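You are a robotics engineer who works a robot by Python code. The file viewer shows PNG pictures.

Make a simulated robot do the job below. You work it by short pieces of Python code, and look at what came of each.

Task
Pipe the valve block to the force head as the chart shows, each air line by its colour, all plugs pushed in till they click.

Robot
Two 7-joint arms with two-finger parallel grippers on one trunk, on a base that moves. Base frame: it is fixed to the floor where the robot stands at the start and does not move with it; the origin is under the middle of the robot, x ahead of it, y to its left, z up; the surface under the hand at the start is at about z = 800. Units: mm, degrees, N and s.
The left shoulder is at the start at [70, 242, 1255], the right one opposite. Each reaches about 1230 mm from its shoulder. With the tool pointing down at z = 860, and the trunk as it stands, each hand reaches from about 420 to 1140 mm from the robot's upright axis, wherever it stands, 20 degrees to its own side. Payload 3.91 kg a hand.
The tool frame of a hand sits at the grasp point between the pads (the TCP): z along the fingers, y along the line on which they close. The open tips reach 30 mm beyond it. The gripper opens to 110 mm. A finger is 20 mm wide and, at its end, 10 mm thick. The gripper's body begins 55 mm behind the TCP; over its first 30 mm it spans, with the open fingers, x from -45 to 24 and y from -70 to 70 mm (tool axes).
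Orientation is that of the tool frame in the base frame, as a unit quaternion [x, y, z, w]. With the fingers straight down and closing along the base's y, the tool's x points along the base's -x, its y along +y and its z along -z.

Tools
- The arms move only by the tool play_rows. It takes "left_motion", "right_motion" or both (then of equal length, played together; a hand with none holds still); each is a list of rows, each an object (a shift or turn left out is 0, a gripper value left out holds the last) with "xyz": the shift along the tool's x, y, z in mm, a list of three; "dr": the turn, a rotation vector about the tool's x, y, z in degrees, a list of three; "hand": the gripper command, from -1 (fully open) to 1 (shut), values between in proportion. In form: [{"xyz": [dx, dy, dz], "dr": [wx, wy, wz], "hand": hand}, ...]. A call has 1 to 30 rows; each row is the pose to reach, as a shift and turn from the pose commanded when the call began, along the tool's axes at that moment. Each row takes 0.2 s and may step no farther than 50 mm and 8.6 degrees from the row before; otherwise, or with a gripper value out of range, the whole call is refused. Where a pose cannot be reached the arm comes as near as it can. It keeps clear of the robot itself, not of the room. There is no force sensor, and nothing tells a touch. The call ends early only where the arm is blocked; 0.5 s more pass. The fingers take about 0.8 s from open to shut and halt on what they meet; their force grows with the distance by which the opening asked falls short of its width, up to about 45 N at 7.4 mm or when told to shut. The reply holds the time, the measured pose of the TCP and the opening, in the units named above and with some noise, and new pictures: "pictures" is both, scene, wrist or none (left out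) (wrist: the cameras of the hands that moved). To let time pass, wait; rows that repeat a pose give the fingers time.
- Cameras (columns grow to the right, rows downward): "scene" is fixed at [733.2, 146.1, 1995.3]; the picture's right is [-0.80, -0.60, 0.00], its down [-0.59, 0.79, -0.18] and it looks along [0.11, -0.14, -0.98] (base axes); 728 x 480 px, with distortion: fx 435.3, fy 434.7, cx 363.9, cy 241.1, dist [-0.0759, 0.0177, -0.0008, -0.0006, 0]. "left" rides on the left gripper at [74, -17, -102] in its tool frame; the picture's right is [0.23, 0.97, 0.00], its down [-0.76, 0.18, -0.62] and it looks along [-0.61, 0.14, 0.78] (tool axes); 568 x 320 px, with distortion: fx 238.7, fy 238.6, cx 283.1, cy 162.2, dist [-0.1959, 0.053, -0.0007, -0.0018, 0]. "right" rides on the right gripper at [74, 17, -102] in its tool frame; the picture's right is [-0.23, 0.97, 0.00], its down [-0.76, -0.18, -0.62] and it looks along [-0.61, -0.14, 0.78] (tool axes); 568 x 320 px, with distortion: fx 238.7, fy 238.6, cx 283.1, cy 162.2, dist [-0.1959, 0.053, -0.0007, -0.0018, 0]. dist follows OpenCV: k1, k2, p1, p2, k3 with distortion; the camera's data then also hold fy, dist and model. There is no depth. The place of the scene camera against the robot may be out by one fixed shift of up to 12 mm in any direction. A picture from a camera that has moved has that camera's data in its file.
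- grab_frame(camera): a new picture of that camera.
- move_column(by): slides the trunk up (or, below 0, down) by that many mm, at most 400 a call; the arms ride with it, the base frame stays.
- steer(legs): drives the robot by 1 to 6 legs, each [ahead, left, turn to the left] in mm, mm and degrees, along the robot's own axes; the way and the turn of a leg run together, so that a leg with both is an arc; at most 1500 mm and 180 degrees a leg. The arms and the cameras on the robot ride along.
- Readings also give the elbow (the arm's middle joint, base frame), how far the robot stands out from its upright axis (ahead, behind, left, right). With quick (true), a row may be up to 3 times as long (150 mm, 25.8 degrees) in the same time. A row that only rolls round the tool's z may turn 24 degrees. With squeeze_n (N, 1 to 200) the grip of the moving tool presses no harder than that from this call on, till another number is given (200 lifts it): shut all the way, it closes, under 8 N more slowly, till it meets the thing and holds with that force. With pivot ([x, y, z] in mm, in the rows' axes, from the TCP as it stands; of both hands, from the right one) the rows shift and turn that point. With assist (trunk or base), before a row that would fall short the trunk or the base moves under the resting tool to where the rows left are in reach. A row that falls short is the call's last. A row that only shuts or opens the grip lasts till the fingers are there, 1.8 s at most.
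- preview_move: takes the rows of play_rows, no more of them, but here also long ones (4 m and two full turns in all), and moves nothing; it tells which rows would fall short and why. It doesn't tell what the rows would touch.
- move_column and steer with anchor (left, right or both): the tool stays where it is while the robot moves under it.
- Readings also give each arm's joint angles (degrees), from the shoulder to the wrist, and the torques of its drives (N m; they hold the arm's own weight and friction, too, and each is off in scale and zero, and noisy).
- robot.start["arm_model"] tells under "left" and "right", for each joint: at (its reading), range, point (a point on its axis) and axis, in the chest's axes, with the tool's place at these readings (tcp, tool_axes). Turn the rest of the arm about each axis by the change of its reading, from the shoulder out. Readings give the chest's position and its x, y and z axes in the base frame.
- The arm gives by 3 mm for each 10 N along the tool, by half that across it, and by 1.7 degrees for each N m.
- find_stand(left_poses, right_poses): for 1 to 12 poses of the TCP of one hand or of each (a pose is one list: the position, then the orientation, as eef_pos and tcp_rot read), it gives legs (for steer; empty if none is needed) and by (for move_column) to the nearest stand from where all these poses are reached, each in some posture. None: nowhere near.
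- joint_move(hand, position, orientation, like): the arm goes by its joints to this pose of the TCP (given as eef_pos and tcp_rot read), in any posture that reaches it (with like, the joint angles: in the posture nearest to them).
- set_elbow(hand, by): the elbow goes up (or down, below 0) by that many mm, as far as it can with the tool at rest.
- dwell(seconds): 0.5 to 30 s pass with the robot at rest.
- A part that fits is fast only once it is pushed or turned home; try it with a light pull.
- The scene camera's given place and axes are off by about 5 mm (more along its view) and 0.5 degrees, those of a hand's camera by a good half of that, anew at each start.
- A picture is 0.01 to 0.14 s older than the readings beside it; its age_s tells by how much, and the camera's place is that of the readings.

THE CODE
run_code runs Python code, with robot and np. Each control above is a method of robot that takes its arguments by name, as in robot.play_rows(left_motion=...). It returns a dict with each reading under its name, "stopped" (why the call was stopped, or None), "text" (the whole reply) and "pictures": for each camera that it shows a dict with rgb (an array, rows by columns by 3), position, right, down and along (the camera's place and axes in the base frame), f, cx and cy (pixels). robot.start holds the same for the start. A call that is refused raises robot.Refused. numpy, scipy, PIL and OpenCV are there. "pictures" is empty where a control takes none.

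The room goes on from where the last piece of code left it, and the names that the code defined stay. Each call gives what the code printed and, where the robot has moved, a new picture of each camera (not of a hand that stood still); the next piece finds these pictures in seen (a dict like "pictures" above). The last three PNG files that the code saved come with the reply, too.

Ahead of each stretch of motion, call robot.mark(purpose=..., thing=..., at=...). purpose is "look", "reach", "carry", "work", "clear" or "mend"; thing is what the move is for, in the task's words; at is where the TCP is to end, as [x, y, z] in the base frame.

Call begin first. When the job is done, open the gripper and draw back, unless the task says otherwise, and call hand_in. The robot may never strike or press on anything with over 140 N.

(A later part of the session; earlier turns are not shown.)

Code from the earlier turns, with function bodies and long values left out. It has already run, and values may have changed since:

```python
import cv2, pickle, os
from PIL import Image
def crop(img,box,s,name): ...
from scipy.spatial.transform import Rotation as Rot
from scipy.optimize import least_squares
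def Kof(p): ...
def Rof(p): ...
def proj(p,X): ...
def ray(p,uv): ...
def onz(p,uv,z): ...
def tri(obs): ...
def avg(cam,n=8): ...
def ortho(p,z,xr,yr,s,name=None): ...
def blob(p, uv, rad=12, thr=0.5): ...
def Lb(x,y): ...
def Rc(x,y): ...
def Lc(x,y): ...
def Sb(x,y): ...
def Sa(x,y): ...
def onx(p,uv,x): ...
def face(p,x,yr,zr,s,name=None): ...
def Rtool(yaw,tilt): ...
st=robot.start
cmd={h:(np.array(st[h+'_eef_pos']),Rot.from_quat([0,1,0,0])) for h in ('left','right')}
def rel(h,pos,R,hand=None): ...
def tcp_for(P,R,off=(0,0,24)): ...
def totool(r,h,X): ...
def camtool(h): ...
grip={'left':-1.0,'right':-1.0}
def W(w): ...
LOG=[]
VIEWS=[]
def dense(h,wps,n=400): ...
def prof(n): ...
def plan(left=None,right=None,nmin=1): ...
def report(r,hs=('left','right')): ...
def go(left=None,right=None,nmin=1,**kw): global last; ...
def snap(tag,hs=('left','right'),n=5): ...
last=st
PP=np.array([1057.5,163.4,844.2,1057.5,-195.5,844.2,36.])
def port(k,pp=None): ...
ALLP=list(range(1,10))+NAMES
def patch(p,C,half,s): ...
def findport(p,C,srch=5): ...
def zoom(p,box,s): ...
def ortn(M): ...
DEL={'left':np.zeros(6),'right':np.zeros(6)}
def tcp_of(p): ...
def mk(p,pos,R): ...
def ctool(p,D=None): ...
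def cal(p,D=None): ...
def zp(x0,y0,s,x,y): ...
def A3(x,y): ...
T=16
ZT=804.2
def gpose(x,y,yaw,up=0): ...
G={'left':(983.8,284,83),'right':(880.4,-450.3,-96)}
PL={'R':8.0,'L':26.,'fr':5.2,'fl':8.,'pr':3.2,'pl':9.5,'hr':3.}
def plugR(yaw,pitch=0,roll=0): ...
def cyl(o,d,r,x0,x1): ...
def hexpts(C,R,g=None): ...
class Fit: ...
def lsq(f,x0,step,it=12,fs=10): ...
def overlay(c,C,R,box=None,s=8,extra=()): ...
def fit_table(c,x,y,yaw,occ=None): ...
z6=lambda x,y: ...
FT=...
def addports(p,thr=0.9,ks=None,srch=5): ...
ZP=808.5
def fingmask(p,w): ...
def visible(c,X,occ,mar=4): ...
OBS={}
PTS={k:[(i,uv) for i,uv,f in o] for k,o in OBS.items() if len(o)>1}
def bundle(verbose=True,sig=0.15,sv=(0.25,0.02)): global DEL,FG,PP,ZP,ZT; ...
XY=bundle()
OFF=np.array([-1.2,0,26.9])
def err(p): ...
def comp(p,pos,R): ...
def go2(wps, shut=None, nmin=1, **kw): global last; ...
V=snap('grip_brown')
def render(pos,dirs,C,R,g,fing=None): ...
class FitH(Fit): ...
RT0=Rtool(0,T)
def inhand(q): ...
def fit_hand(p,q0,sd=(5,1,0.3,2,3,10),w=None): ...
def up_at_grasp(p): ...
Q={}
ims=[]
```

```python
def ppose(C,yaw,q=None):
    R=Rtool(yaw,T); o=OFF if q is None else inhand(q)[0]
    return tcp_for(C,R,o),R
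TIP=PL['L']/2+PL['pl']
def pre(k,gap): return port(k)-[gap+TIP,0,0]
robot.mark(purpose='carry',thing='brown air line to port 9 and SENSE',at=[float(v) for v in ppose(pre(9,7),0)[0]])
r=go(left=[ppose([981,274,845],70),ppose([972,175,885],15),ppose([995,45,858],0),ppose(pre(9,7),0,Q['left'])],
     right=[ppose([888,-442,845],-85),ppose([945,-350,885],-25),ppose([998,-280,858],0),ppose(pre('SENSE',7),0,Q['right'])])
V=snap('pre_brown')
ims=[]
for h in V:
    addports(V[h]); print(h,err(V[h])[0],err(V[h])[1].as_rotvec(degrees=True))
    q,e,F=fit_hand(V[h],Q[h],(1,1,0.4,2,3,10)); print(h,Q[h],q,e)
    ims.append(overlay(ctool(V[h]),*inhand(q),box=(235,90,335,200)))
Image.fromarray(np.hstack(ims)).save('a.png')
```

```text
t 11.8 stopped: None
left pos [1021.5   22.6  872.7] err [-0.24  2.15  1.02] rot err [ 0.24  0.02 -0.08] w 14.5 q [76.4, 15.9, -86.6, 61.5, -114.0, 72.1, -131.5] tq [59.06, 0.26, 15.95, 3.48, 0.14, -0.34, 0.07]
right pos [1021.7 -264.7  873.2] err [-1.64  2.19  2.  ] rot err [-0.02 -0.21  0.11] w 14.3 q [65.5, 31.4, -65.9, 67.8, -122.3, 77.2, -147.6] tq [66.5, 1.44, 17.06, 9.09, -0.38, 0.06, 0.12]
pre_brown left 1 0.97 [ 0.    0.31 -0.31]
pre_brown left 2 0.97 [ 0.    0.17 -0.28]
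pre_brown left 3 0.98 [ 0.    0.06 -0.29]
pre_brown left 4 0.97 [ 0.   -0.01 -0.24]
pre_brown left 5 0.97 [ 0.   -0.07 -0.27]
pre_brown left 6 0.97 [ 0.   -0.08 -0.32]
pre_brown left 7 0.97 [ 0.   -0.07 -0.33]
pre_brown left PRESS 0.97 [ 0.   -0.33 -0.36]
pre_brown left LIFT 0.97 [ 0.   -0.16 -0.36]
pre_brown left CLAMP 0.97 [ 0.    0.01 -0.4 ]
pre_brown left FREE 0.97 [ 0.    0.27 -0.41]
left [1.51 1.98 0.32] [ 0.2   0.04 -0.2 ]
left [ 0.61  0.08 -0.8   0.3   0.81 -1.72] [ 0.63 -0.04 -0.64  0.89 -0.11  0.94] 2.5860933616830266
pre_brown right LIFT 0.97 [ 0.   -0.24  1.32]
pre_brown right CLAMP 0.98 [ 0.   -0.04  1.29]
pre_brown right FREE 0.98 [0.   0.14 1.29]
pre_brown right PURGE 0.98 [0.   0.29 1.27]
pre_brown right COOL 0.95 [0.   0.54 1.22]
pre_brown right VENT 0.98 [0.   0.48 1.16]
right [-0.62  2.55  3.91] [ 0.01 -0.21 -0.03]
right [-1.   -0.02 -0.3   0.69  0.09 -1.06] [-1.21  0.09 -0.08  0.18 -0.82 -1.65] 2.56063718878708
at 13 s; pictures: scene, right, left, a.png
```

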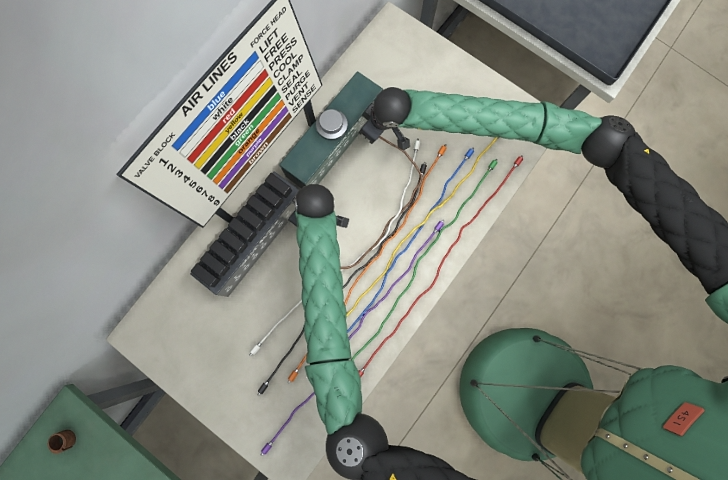

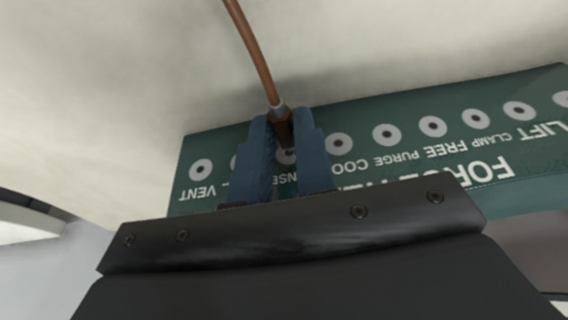

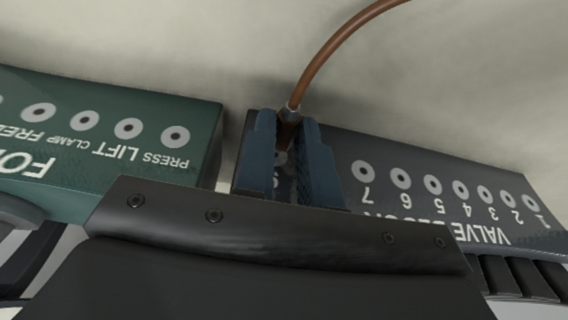

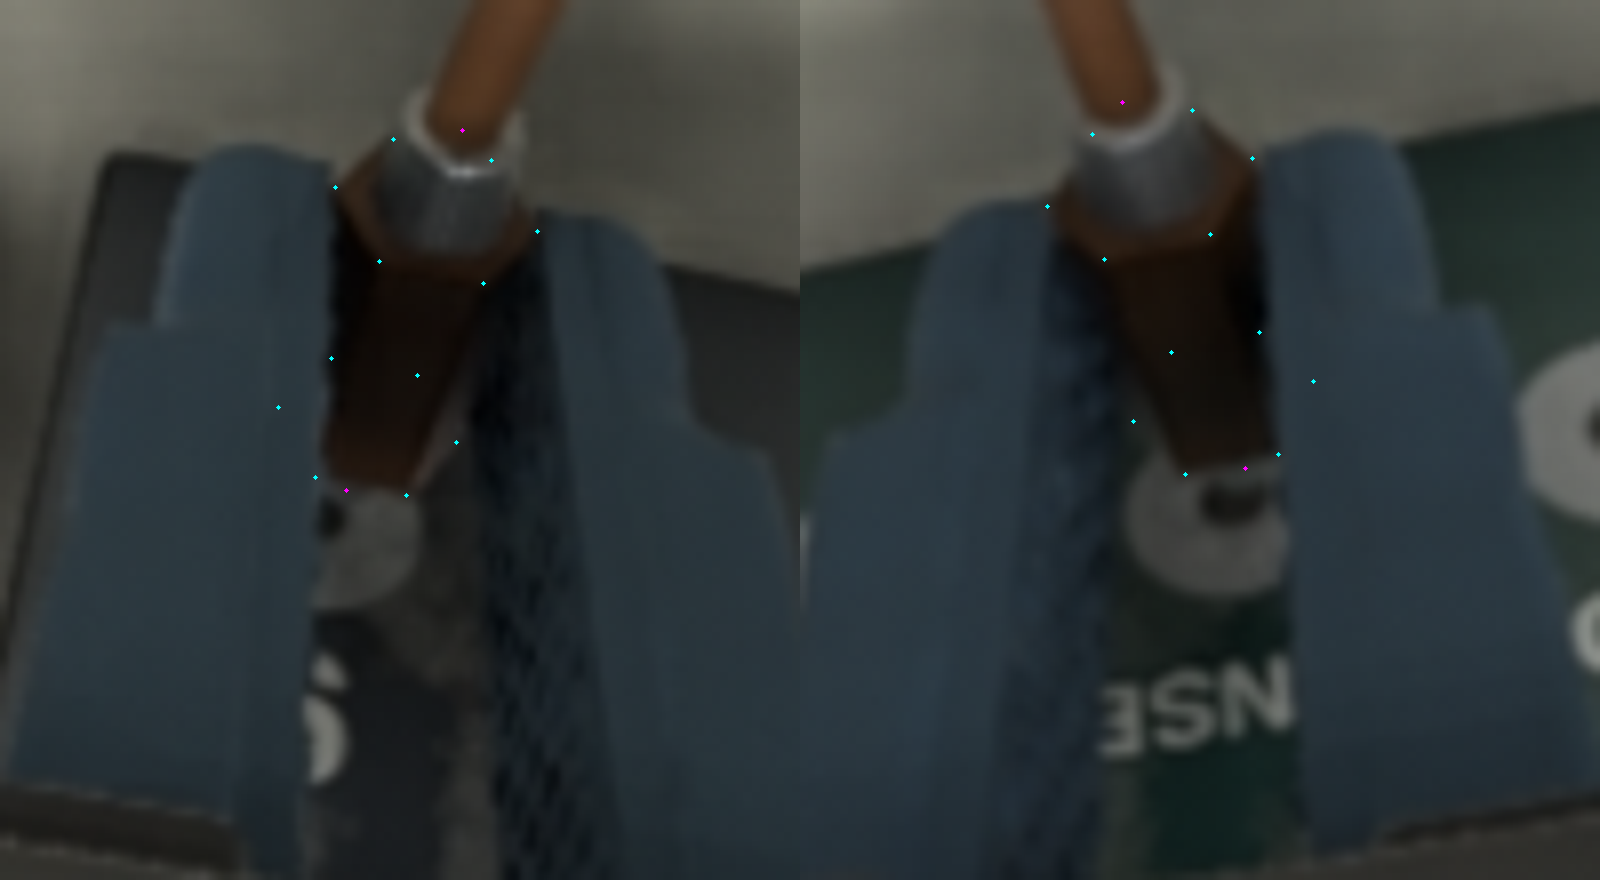

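```python
def locate(p,verbose=True):
    c=cal(p); ks=list(p['ports']); X=np.array([port(k) for k in ks]); U=np.array([p['ports'][k] for k in ks])
    def cam(x): return mk(p,c['position']+x[:3],Rot.from_rotvec(x[3:],degrees=True).apply(Rof(c)))
    s=least_squares(lambda x:np.r_[((proj(cam(x),X)-U)/0.12).ravel(),x[:3]/0.8,x[3:]/0.08],np.zeros(6),loss='soft_l1')
    c2=cam(s.x); ct=ctool(p); Rt=Rof(c2).T@Rof(ct); pos=c2['position']-Rt@ct['position']
    if verbose: print('  locate',p['h'],len(ks),s.x,'rms',round(np.sqrt(np.mean((proj(c2,X)-U)**2)),2))
    return pos,Rot.from_matrix(Rt),c2
def plugworld(p,q):
    pos,R,_=locate(p); C,Rp=inhand(q); Cw=pos+R.apply(C); Rw=R*Rp
    return Cw+Rw.apply([TIP,0,0]),Rw.apply([1,0,0]),pos
K={'left':9,'right':'SENSE'}
for h in V:
    Q[h],e,F=fit_hand(V[h],Q[h],(1,1,0.4,2,3,10))
    tip,ax,pos=plugworld(V[h],Q[h]); print(h,'tip-port',tip-port(K[h]),'axis',np.degrees(ax[1:]),'track',pos-cmd[h][0],'reading',np.array(last[h+'_eef_pos'])-pos)
S=avg('scene',4); ortho(S,808,(580,1120),(-620,620),1.35,'a.png');
Image.fromarray(np.vstack([face(locate(V['left'])[2],PP[0],(-110,130),(795,880),6),face(locate(V['right'])[2],PP[0],(-370,-130),(795,880),6)])).save('b.png')
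```

```text
locate left 11 [-0.09  0.4   0.39 -0.06 -0.01 -0.05] rms 0.09
left tip-port [-5.55  2.36  0.8 ] axis [ 0.64 -0.14] track [1.45 2.21 0.7 ] reading [-1.69 -0.06  0.31]
  locate right 6 [-0.27 -0.71 -0.93  0.03  0.02  0.09] rms 0.06
right tip-port [-8.03  2.28  2.94] axis [ 0.24 -0.63] track [-0.89  2.04  2.93] reading [-0.75  0.15 -0.93]
  locate left 11 [-0.09  0.4   0.39 -0.06 -0.01 -0.05] rms 0.09
  locate right 6 [-0.27 -0.71 -0.93  0.03  0.02  0.09] rms 0.06
at 13 s; pictures: a.png, b.png
```

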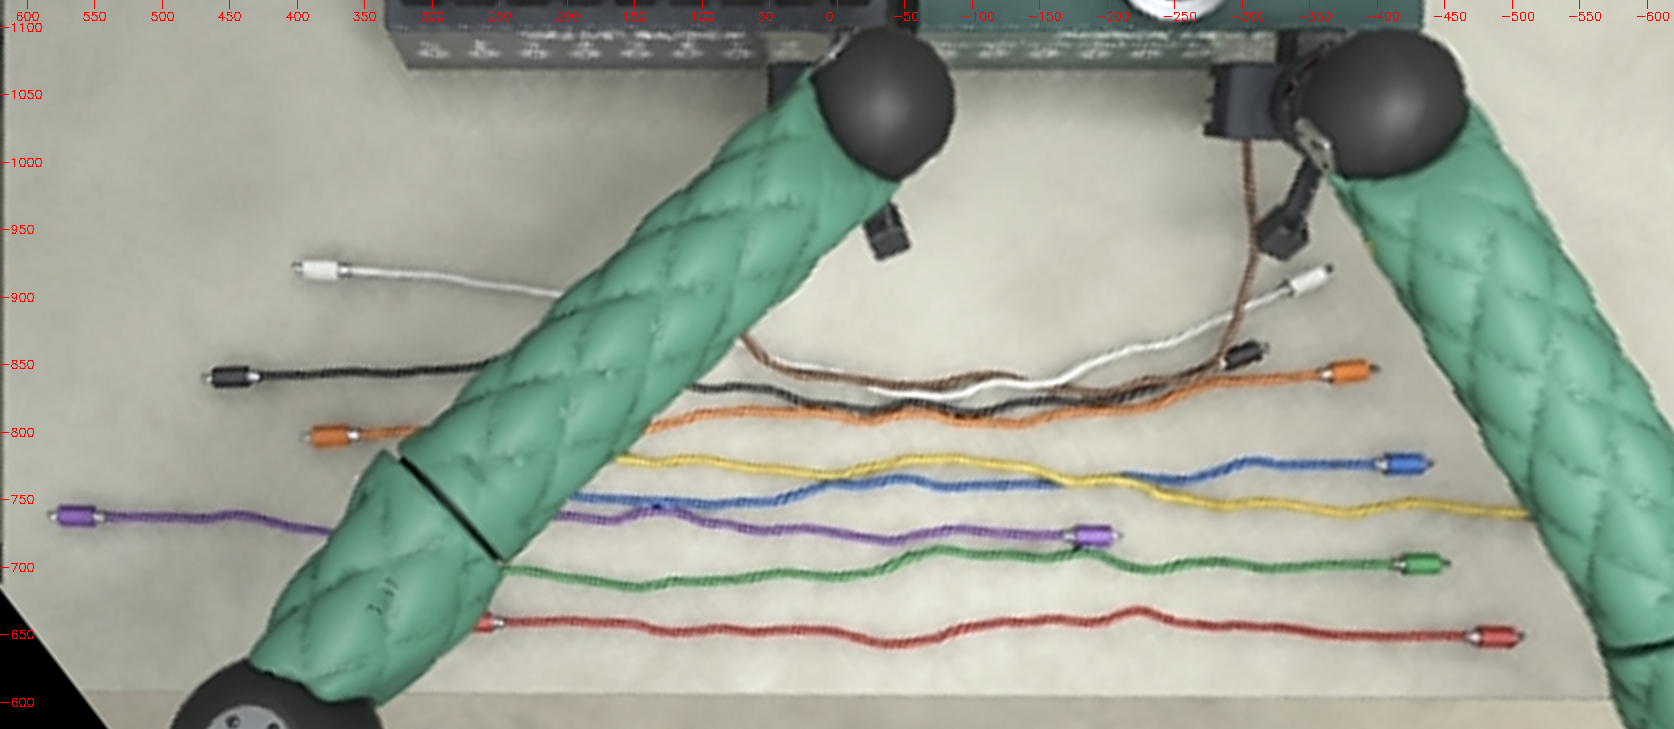

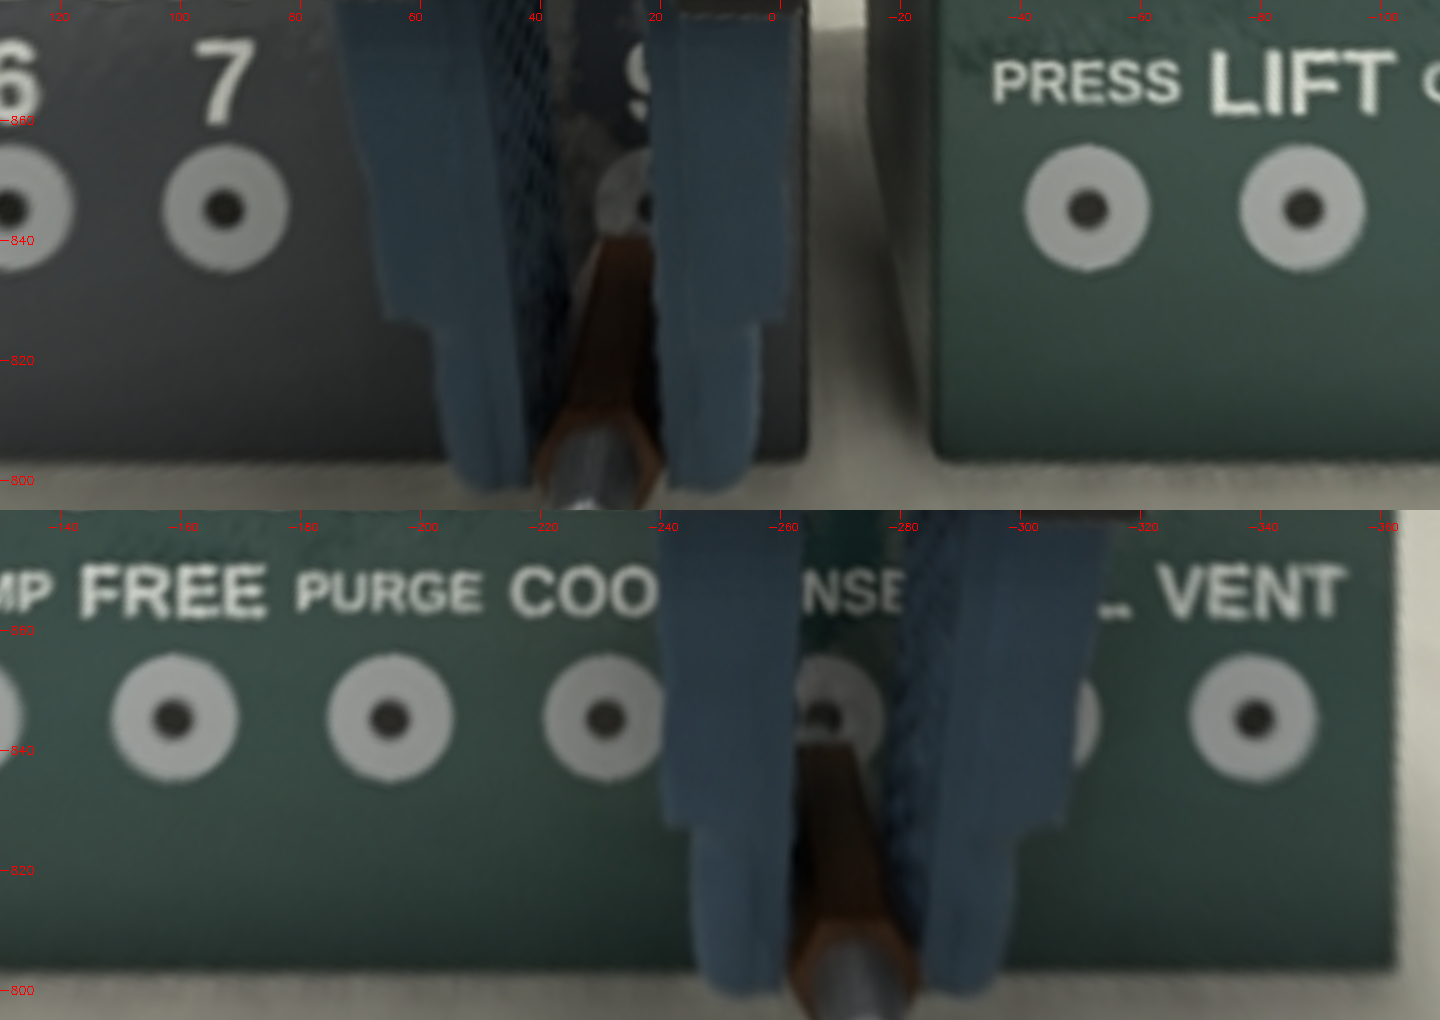

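```python
def shift(h,d): return (cmd[h][0]+np.array(d,float),cmd[h][1])
def measure(tag,hs=('left','right'),refit=True,sd=(1,1,0.4,2,3,10)):
    global V
    V=snap(tag,hs); E={}
    for h in hs:
        p=V[h]; c=cal(p); p['ports']={}
        for k in ALLP:
            if np.linalg.norm(port(k)-c['position'])>330 or k in DONE: continue
            f=findport(c,port(k),4)
            if f and f[1]>0.94: p['ports'][k]=f[0]
        if refit: Q[h],e,F=fit_hand(p,[Q[h][0],Q[h][1],QU[h],*Q[h][3:]],sd)
        tip,ax,pos=plugworld(p,Q[h]); E[h]=tip-port(K[h])
        print(h,'tip-port',E[h],'axis',np.degrees(ax[1:]),'track',pos-cmd[h][0],'q',Q[h])
    Image.fromarray(np.hstack([overlay(ctool(V[h]),*inhand(Q[h]),box=(235,90,335,200),s=6) for h in hs])).save('a.png')
    return E
DONE=set(); QU={'left':-0.73,'right':-0.25}
E={h:plugworld(V[h],Q[h])[0]-port(K[h]) for h in V}
robot.mark(purpose='work',thing='push brown plugs into port 9 and SENSE',at=[float(v) for v in ppose(pre(9,-9.3),0)[0]])
r=go(**{h:[shift(h,np.array([-1.5,0,0])-E[h])] for h in E},nmin=2)
E=measure('mouth_brown')
```

```text
locate left 11 [-0.09  0.4   0.39 -0.06 -0.01 -0.05] rms 0.09
  locate right 6 [-0.27 -0.71 -0.93  0.03  0.02  0.09] rms 0.06
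t 13.8 stopped: None
left pos [1023.8   21.5  871.7] err [-1.99  3.41  0.81] rot err [ 0.24  0.02 -0.08] w 14.5 q [76.4, 15.5, -86.6, 60.9, -113.9, 72.0, -131.8] tq [59.76, -0.65, 15.75, 3.67, 0.19, -0.26, -0.06]
right pos [1029.5 -266.3  869.7] err [-0.36  2.87  1.44] rot err [ 0.   -0.21  0.  ] w 14.3 q [65.6, 30.8, -65.9, 66.1, -122.2, 76.7, -148.4] tq [67.83, 0.27, 16.48, 8.21, -0.65, -0.06, -0.01]
  locate left 10 [-0.77  0.73  0.13 -0.01  0.01 -0.19] rms 0.1
left tip-port [-3.87  0.66  0.81] axis [ 0.93 -0.7 ] track [-0.69  2.7   1.66] q [ 0.4   0.02 -0.58  1.18 -0.67  1.56]
  locate right 6 [-0.86 -0.18  0.03  0.04  0.01  0.04] rms 0.06
right tip-port [-1.72 -0.16 -0.92] axis [ 0.21 -0.53] track [-1.24  1.95  2.07] q [-1.07  0.02 -0.17  0.11 -0.68 -1.02]
at 14 s; pictures: scene, right, a.png
```

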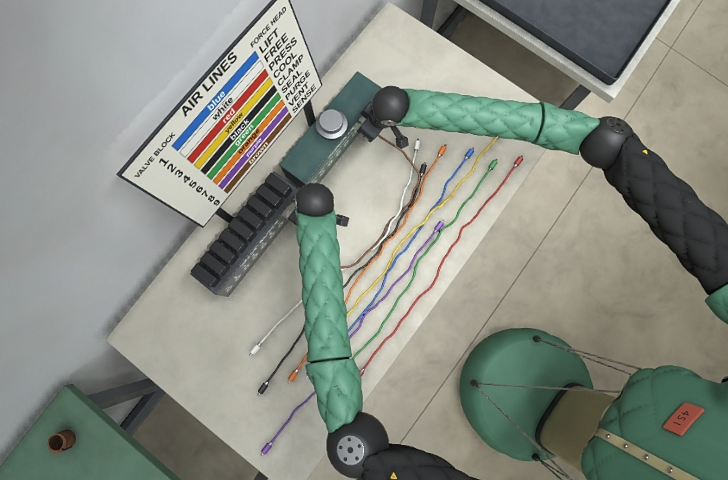

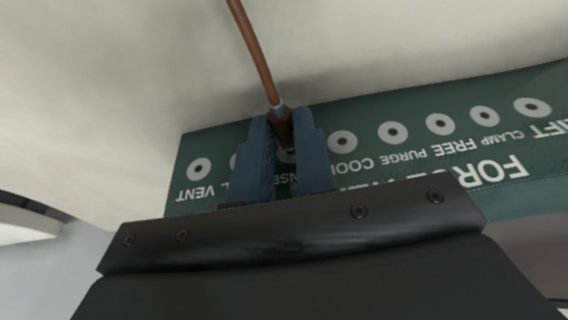

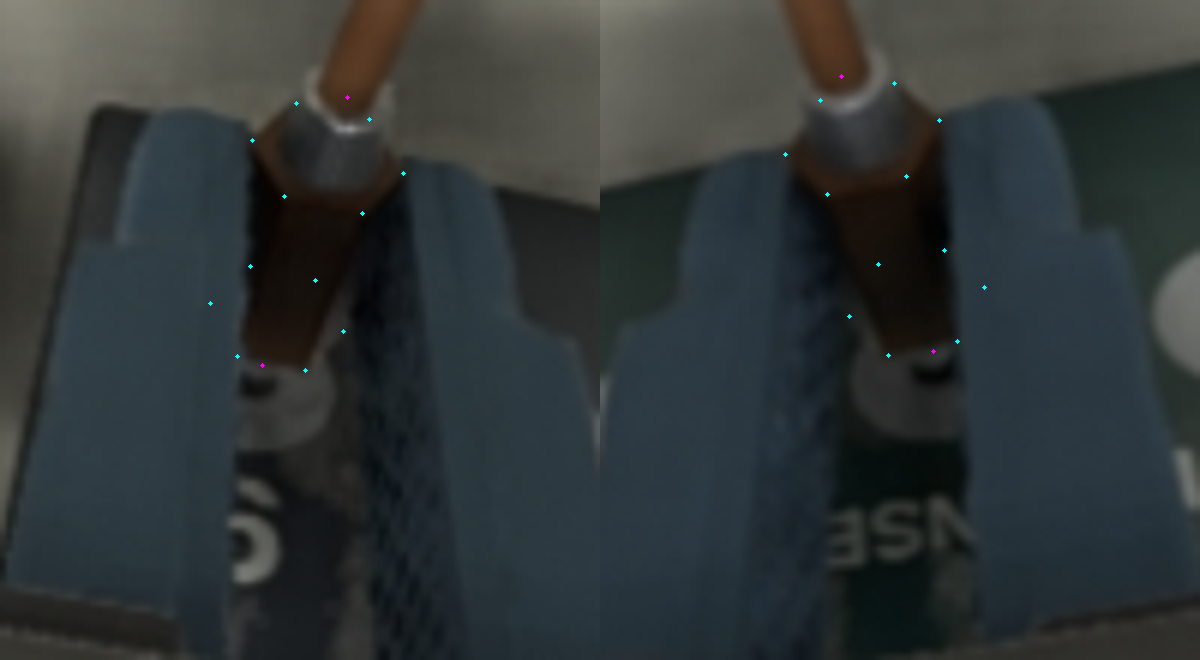

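```python
r=go(**{h:[shift(h,np.array([11.0,0,0])-E[h])] for h in E},nmin=4)
E=measure('push_brown')
```

```text
t 15.3 stopped: None
left pos [1036.1   21.5  871.2] err [-4.56  4.07  1.12] rot err [0.54 0.37 0.31] w 14.5 q [76.6, 13.6, -86.6, 56.9, -113.3, 72.0, -133.6] tq [64.14, -4.59, 17.6, 4.49, -0.03, -2.69, -0.05]
right pos [1038.3 -267.4  871. ] err [-4.28  1.61  1.82] rot err [ 0.13  0.71 -0.1 ] w 14.3 q [66.0, 29.1, -64.9, 62.6, -122.1, 77.1, -150.5] tq [72.4, 0.35, 17.21, 8.03, -1.38, -1.24, 0.07]
  locate left 9 [ 0.32  1.12  0.21  0.03 -0.01 -0.12] rms 0.07
left tip-port [ 7.99  0.97 -0.47] axis [ 1.71 -0.6 ] track [-3.64  2.86  1.22] q [ 0.49  0.28 -0.59  1.53 -0.25  2.46]
  locate right 5 [ 0.18 -0.59  0.15  0.04 -0.01 -0.  ] rms 0.07
right tip-port [ 9.17  0.16 -0.41] axis [ 0.34 -1.23] track [-2.73  1.98  1.98] q [-1.1   0.05 -0.13  0.25 -0.71 -0.68]
at 15 s; pictures: scene, right, left, a.png
```

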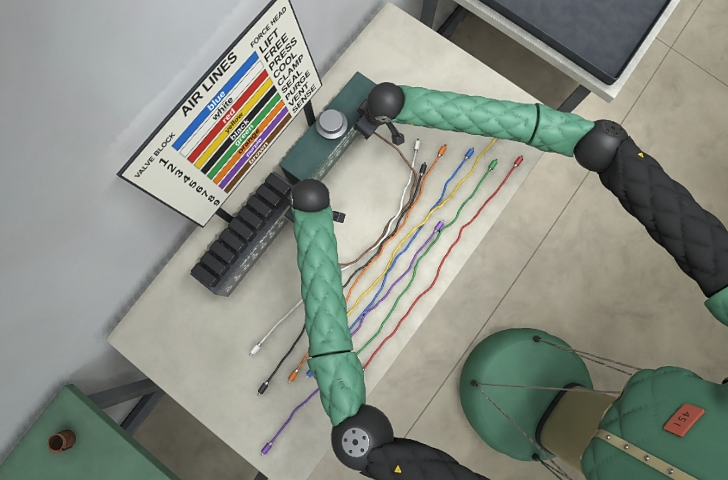

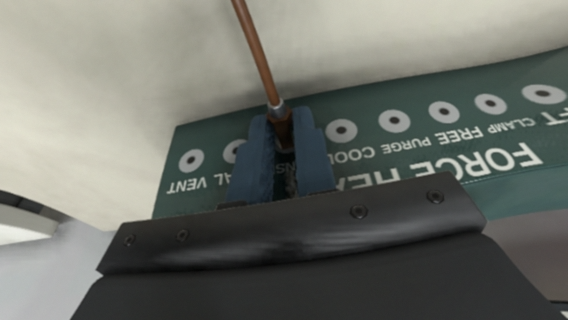

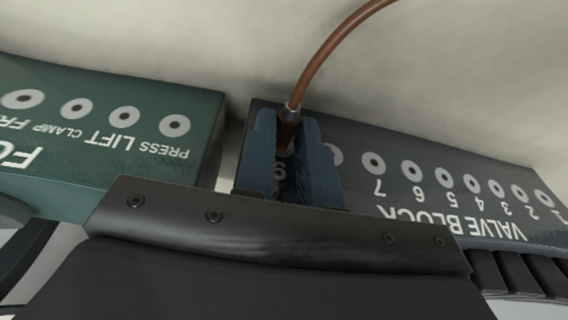

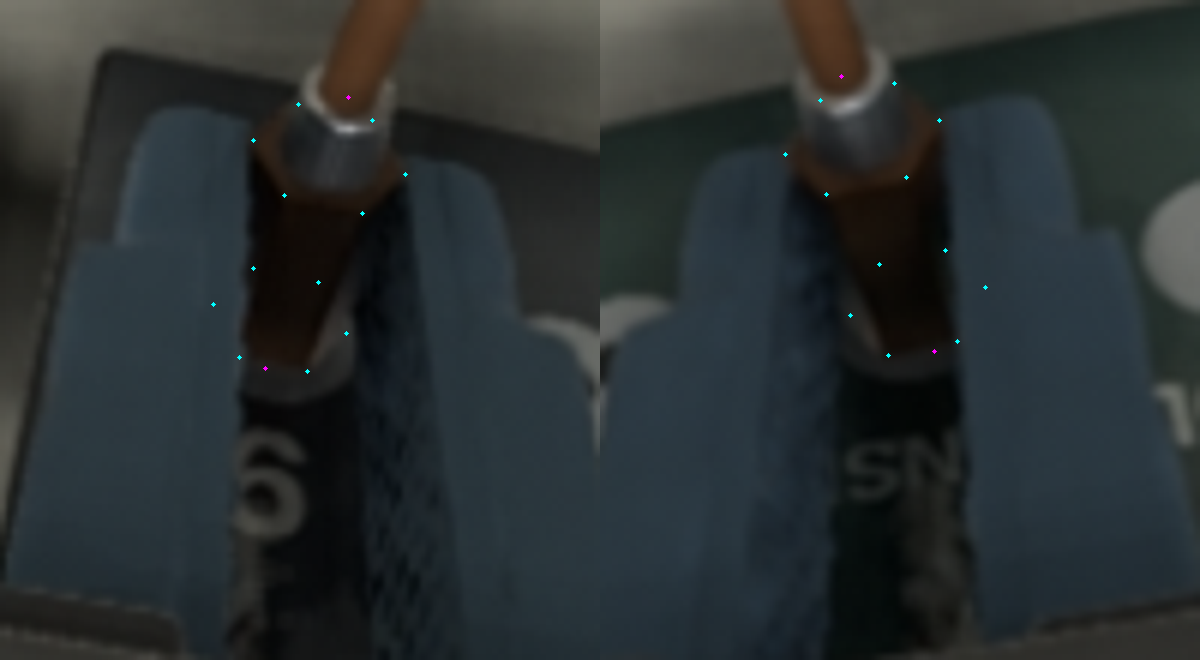

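```python
r=go(left=[shift('left',[2.8,-0.4,0])],right=[shift('right',[2.2,0,0])],nmin=2)
E=measure('push2_brown')
```

```text
t 15.9 stopped: None
left pos [1037.9   21.   870.7] err [-5.56  3.97  0.62] rot err [0.65 0.71 0.32] w 14.5 q [76.6, 13.3, -86.5, 56.1, -113.0, 72.0, -134.2] tq [63.86, -4.58, 17.37, 1.3, -1.07, -3.78, 0.02]
right pos [1038.4 -267.4  871.1] err [-6.38  1.61  1.92] rot err [0.   0.83 0.  ] w 14.3 q [66.1, 28.8, -65.0, 62.1, -121.9, 77.2, -150.8] tq [78.27, -0.67, 18.54, 8.94, -1.56, -1.94, 0.05]
  locate left 9 [-0.2   1.   -0.22  0.    0.01 -0.02] rms 0.07
left tip-port [ 9.55  1.09 -0.59] axis [ 1.81 -0.98] track [-4.71  3.33  1.32] q [ 0.46  0.3  -0.63  1.7  -0.36  2.71]
  locate right 5 [ 0.62 -0.67 -0.23  0.07 -0.   -0.  ] rms 0.07
right tip-port [ 9.04  0.23 -0.5 ] axis [ 0.39 -1.75] track [-4.83  1.99  2.09] q [-1.22  0.1  -0.09  0.31 -0.99 -0.62]
at 16 s; pictures: scene, a.png
```

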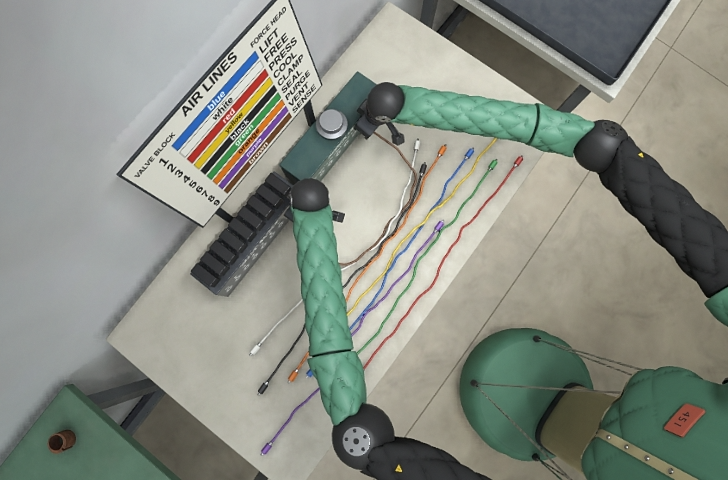

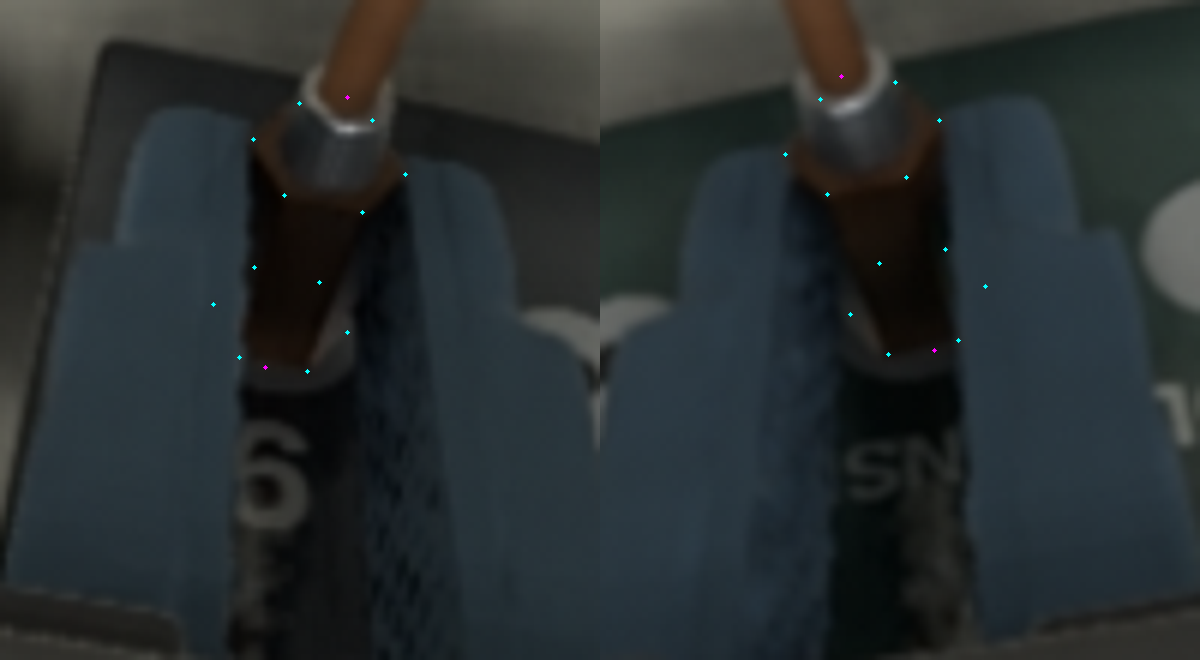

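```python
robot.mark(purpose='work',thing='light pull on the brown plugs',at=[float(v) for v in ppose(pre(9,-9.3),0)[0]])
r=go(left=[shift('left',[-6.6,0,0])],right=[shift('right',[-6.6,0,0])],nmin=2)
E=measure('pull_brown')
```

```text
t 16.6 stopped: None
left pos [1037.5   21.1  870.3] err [0.64 4.07 0.22] rot err [ 0.44 -0.21  0.18] w 14.5 q [76.6, 14.1, -86.7, 57.8, -113.7, 71.6, -133.0] tq [57.64, -5.19, 14.88, 5.96, 1.54, -0.41, -0.07]
right pos [1038.  -267.4  870.7] err [-0.18  1.61  1.52] rot err [0.11 0.02 0.02] w 14.3 q [65.8, 29.6, -65.0, 63.7, -122.5, 76.8, -149.8] tq [63.84, 0.63, 14.93, 10.88, -0.14, 0.46, -0.07]
  locate left 9 [ 0.89  1.33  0.3  -0.03 -0.02 -0.08] rms 0.07
left tip-port [ 9.58  1.33 -0.53] axis [ 2.14 -0.21] track [1.51 3.35 0.96] q [ 0.5   0.41 -0.64  2.03 -0.42  3.13]
  locate right 5 [ 0.69 -0.1   0.43  0.04 -0.02  0.12] rms 0.08
right tip-port [ 8.98  0.29 -0.49] axis [ 0.38 -1.15] track [1.45 2.04 1.8 ] q [-1.26  0.12 -0.12  0.34 -1.06 -0.37]
at 17 s; pictures: scene, a.png
```

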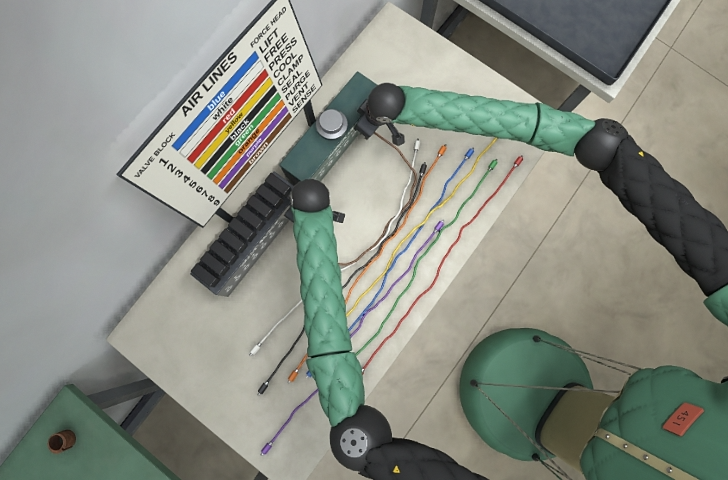

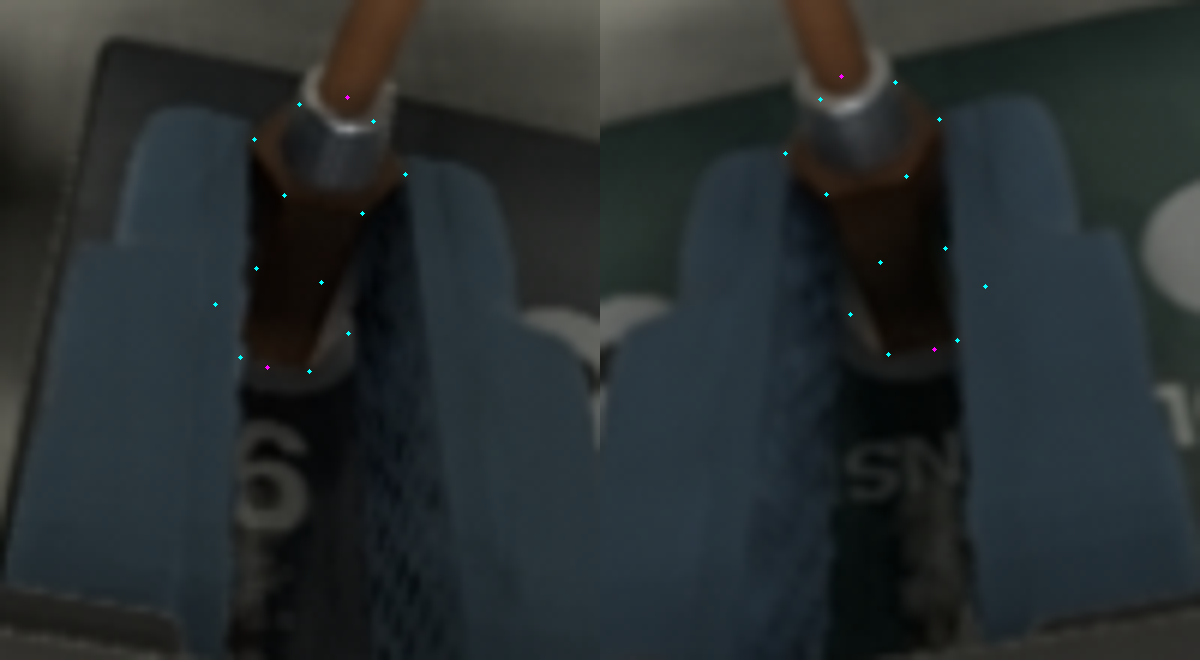

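```python
def fk(h,q,r):
    m=st['arm_model'][h]; R=Rot.identity(); t=np.zeros(3); pts=[];axs=[]
    for i in range(7):
        p=R.apply(m['point'][i])+t; a=R.apply(m['axis'][i]); pts.append(p);axs.append(a)
        Ri=Rot.from_rotvec(a/np.linalg.norm(a)*np.radians(q[i]-m['at'][i])); R=Ri*R; t=Ri.apply(t-p)+p
    A=np.array(r['chest axes']).T; o=np.array(r['chest position'])
    return np.array(pts)@A.T+o,np.array(axs)@A.T,A@(R.apply(m['tcp'])+t)+o
def force(h,r,r0):
    pts,axs,tcp=fk(h,r[h+'_joint angles'],r); P=tcp+Rot.from_quat(r[h+'_tcp_rot']).apply(OFF)
    J=np.cross(axs,P-pts)/1000; d=np.array(r[h+'_joint torques'])-np.array(r0[h+'_joint torques']); w=1/np.array([2.5,2,1.2,1.2,.3,.3,.3])
    return np.linalg.lstsq(J*w[:,None],d*w,rcond=None)[0]
r=go(left=[shift('left',[-2,0,0])],right=[shift('right',[-2,0,0])],nmin=2)
Q={'left':np.array([0.61,0.0,-0.7,0.3,0,0]),'right':np.array([-1.0,0,-0.25,0.3,0,0])}
E=measure('pull2_brown',refit=False)
for rr in LOG[-5:]: print(rr['t'],[force(h,rr,LOG[3]) for h in ('left','right')])
```

```text
t 17.4 stopped: None
left pos [1037.2   21.1  871.4] err [2.34 4.07 1.32] rot err [ 0.31 -0.55  0.27] w 14.5 q [76.7, 14.6, -86.8, 59.0, -114.1, 71.5, -132.2] tq [55.07, -6.35, 15.24, 7.57, 2.2, 0.58, -0.05]
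right pos [1037.2 -266.9  869.2] err [1.02 2.11 0.02] rot err [ 0.13 -0.21 -0.1 ] w 14.3 q [65.7, 30.1, -65.0, 64.9, -122.6, 76.8, -149.2] tq [64.54, 1.32, 16.27, 10.37, -0.02, 1.13, -0.04]
  locate left 9 [ 0.13  0.44  0.05 -0.01 -0.   -0.03] rms 0.08
left tip-port [ 8.29  0.27 -0.42] axis [0.42 0.55] track [1.92 3.43 0.79] q [ 0.61  0.   -0.7   0.3   0.    0.  ]
  locate right 5 [ 1.11  0.43 -0.16  0.1  -0.01  0.1 ] rms 0.08
right tip-port [ 7.15  0.12 -0.14] axis [0.3  0.25] track [1.21 2.03 1.69] q [-1.    0.   -0.25  0.3   0.    0.  ]
13.8 [array([-0.6 , -0.11,  0.38]), array([ 1.6 , -0.28, -0.88])]
15.3 [array([ 8.48, -6.89,  0.17]), array([ 7.84, -0.41,  0.05])]
15.9 [array([17.12, -7.27, -3.58]), array([10.19,  0.43,  3.63])]
16.6 [array([-4.05, -4.36, -1.51]), array([-2.27,  1.  , -1.72])]
17.4 [array([-10.46,  -3.54,   0.13]), array([-5.82, -0.35,  0.9 ])]
at 17 s; pictures: scene, a.png
```

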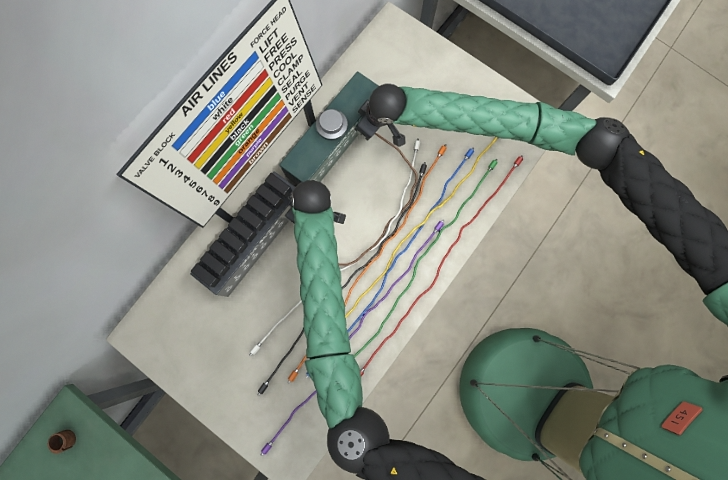

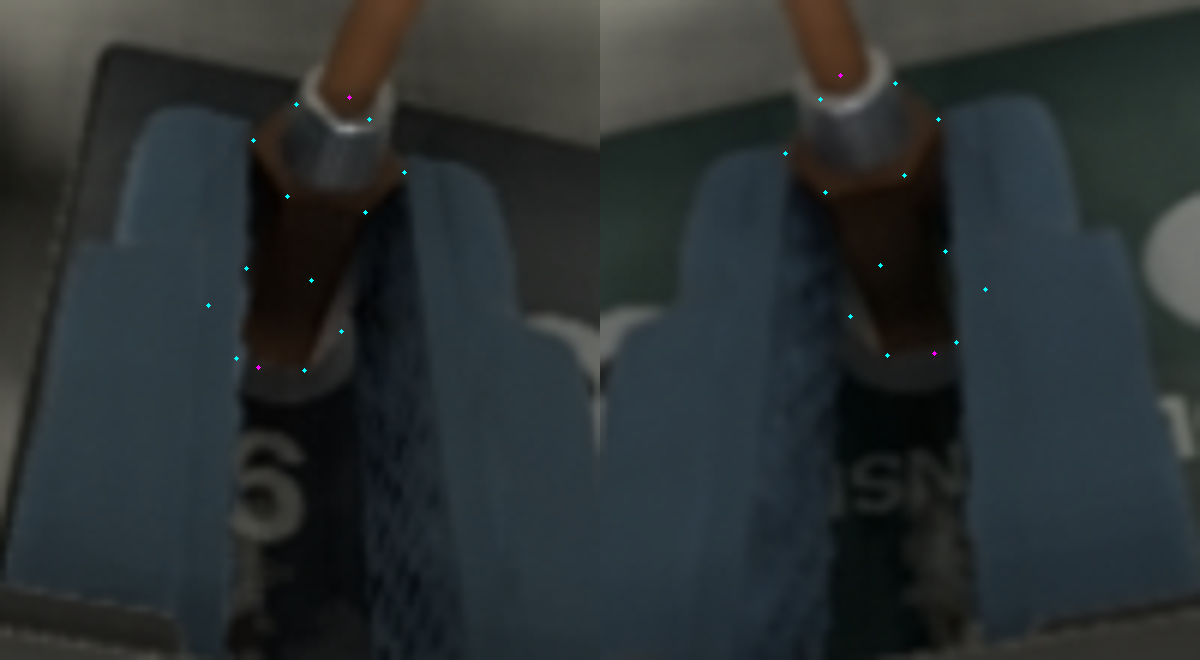

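```python
robot.mark(purpose='work',thing='press the brown plugs home till they click',at=[float(v) for v in ppose(pre(9,-9.3),0)[0]])
r=go(left=[shift('left',[12.5,0.5,0])],right=[shift('right',[13,0,0])],nmin=4)
E=measure('push3_brown',refit=False)
for rr in LOG[-1:]: print(rr['t'],[force(h,rr,LOG[3]) for h in ('left','right')],rr['chest position'],rr['robot x, y, heading'])
```

```text
t 18.4 stopped: None
left pos [1038.6   20.7  872.1] err [-8.76  3.17  2.02] rot err [ 0.58  1.07 -0.03] w 14.5 q [76.6, 12.8, -86.5, 54.9, -112.3, 72.2, -135.1] tq [70.1, -1.64, 19.63, -1.72, -2.89, -5.49, 0.07]
right pos [1040.3 -266.8  870.4] err [-8.88  2.21  1.22] rot err [0.1  1.18 0.13] w 14.3 q [66.3, 28.5, -65.1, 61.2, -121.4, 77.2, -151.4] tq [82.82, 2.55, 21.14, 5.71, -2.51, -2.45, 0.11]
  locate left 9 [-0.5  -0.61 -0.48 -0.12  0.02 -0.02] rms 0.07
left tip-port [ 9.75  0.28 -0.58] axis [ 0.33 -1.12] track [-8.35  2.89  1.54] q [ 0.61  0.   -0.7   0.3   0.    0.  ]
  locate right 5 [ 0.34 -0.54  0.27  0.15 -0.01  0.02] rms 0.09
right tip-port [ 9.27  0.13 -0.28] axis [ 0.46 -1.1 ] track [-9.07  1.9   2.26] q [-1.    0.   -0.25  0.3   0.    0.  ]
18.4 [array([28.68, -6.61, -1.64]), array([14.4 , -3.27,  6.07])] [9.2, -0.3, 1255.1] [3.1, 3.4, 0.1]
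at 18 s; pictures: scene, a.png
```

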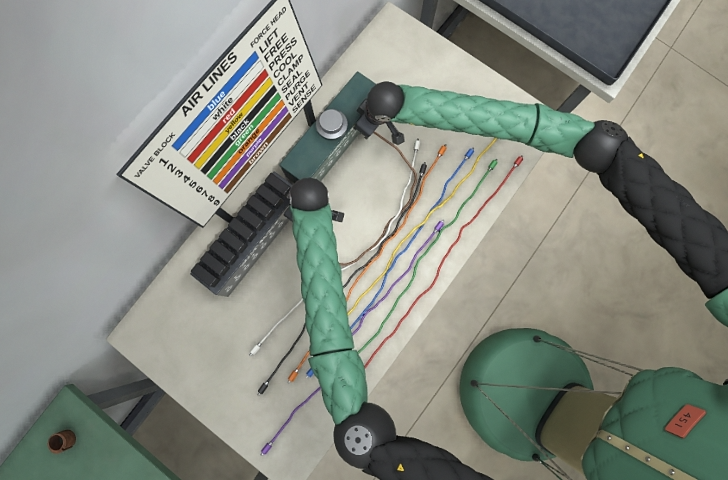

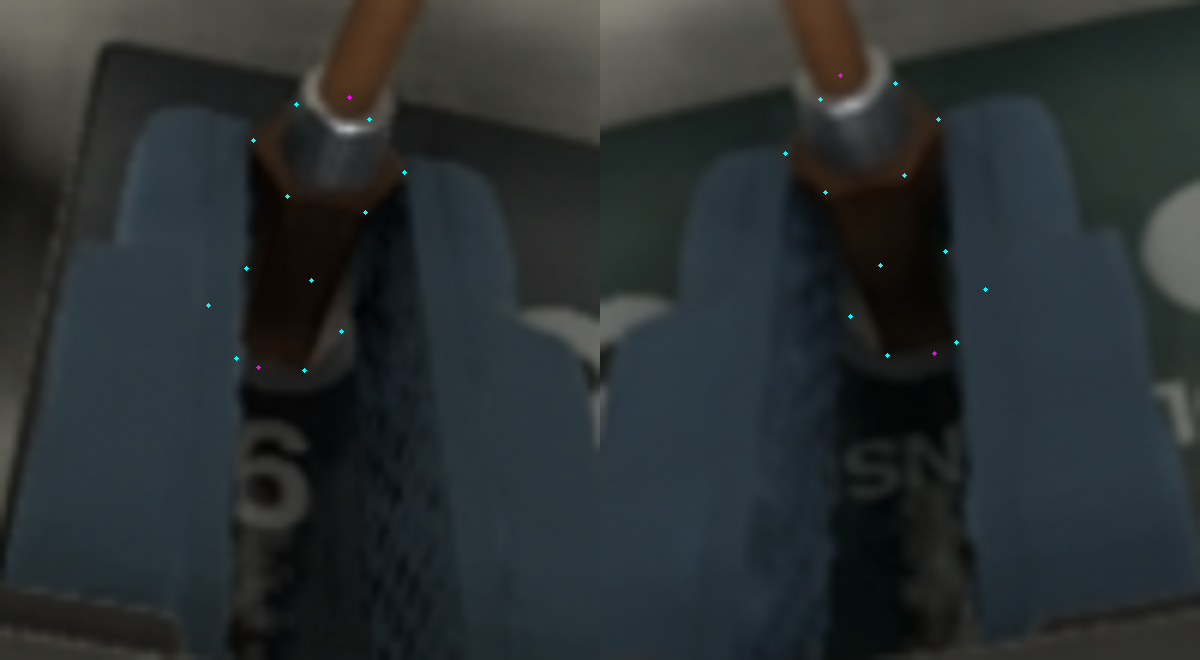

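```python
robot.mark(purpose='work',thing='light pull on the brown plugs',at=[float(v) for v in ppose(pre(9,-9.3),0)[0]])
r=go(left=[shift('left',[-12.5,0,0])],right=[shift('right',[-13,0,0])],nmin=4)
E=measure('pull3_brown',refit=False)
for rr in LOG[-1:]: print(rr['t'],[force(h,rr,LOG[3]) for h in ('left','right')])
for rr in LOG[2:]: print(rr['t'],rr['chest position'],rr['chest axes'][2],rr['robot x, y, heading'])
```

```text
t 19.4 stopped: None
left pos [1037.5   20.5  871.7] err [2.64 2.97 1.62] rot err [ 0.65 -0.21  0.32] w 14.5 q [76.7, 14.2, -86.8, 58.2, -113.7, 71.6, -132.7] tq [54.96, -6.04, 13.99, 6.39, 1.86, -0.2, 0.0]
right pos [1038.  -267.2  869.9] err [1.82 1.81 0.72] rot err [ 0.11 -0.33  0.02] w 14.3 q [65.8, 29.9, -65.2, 64.3, -122.4, 76.5, -149.6] tq [64.03, 1.62, 14.54, 9.37, -0.25, 1.23, 0.0]
  locate left 9 [ 0.46  0.43 -0.   -0.02 -0.01 -0.07] rms 0.07
left tip-port [ 9.77  0.33 -0.47] axis [0.43 0.19] track [3.56 2.94 0.93] q [ 0.61  0.   -0.7   0.3   0.    0.  ]
  locate right 5 [-0.19 -0.16 -1.67  0.01  0.02  0.16] rms 0.08
right tip-port [ 9.22  0.11 -0.18] axis [0.44 0.2 ] track [3.29 1.91 1.68] q [-1.    0.   -0.25  0.3   0.    0.  ]
19.4 [array([-5.41, -4.8 , -3.46]), array([-4.94, -1.14, -1.58])]
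8.3 [15.0, -0.1, 1255.1] [0.0114, -0.0011, 0.9999] [1.5, 1.4, -0.0]
11.8 [16.4, -2.7, 1255.5] [0.0126, -0.0017, 0.9999] [1.4, 1.4, -0.0]
13.8 [16.3, -2.4, 1255.5] [0.0125, -0.0015, 0.9999] [1.5, 1.4, -0.0]
15.3 [13.7, -0.3, 1253.2] [0.0108, -0.0008, 0.9999] [1.4, 1.5, -0.0]
15.9 [11.3, -0.6, 1254.0] [0.0098, -0.0009, 1.0] [1.4, 1.4, -0.0]
16.6 [16.6, -2.1, 1253.8] [0.013, -0.001, 0.9999] [1.9, 1.4, -0.0]
17.4 [18.2, -1.1, 1254.1] [0.0146, -0.0012, 0.9999] [1.6, 1.4, -0.0]
18.4 [9.2, -0.3, 1255.1] [0.0081, -0.0005, 1.0] [3.1, 3.4, 0.1]
19.4 [18.0, -0.6, 1254.4] [0.0138, -0.001, 0.9999] [-1.9, -2.4, -0.1]
at 19 s; pictures: scene, a.png
```

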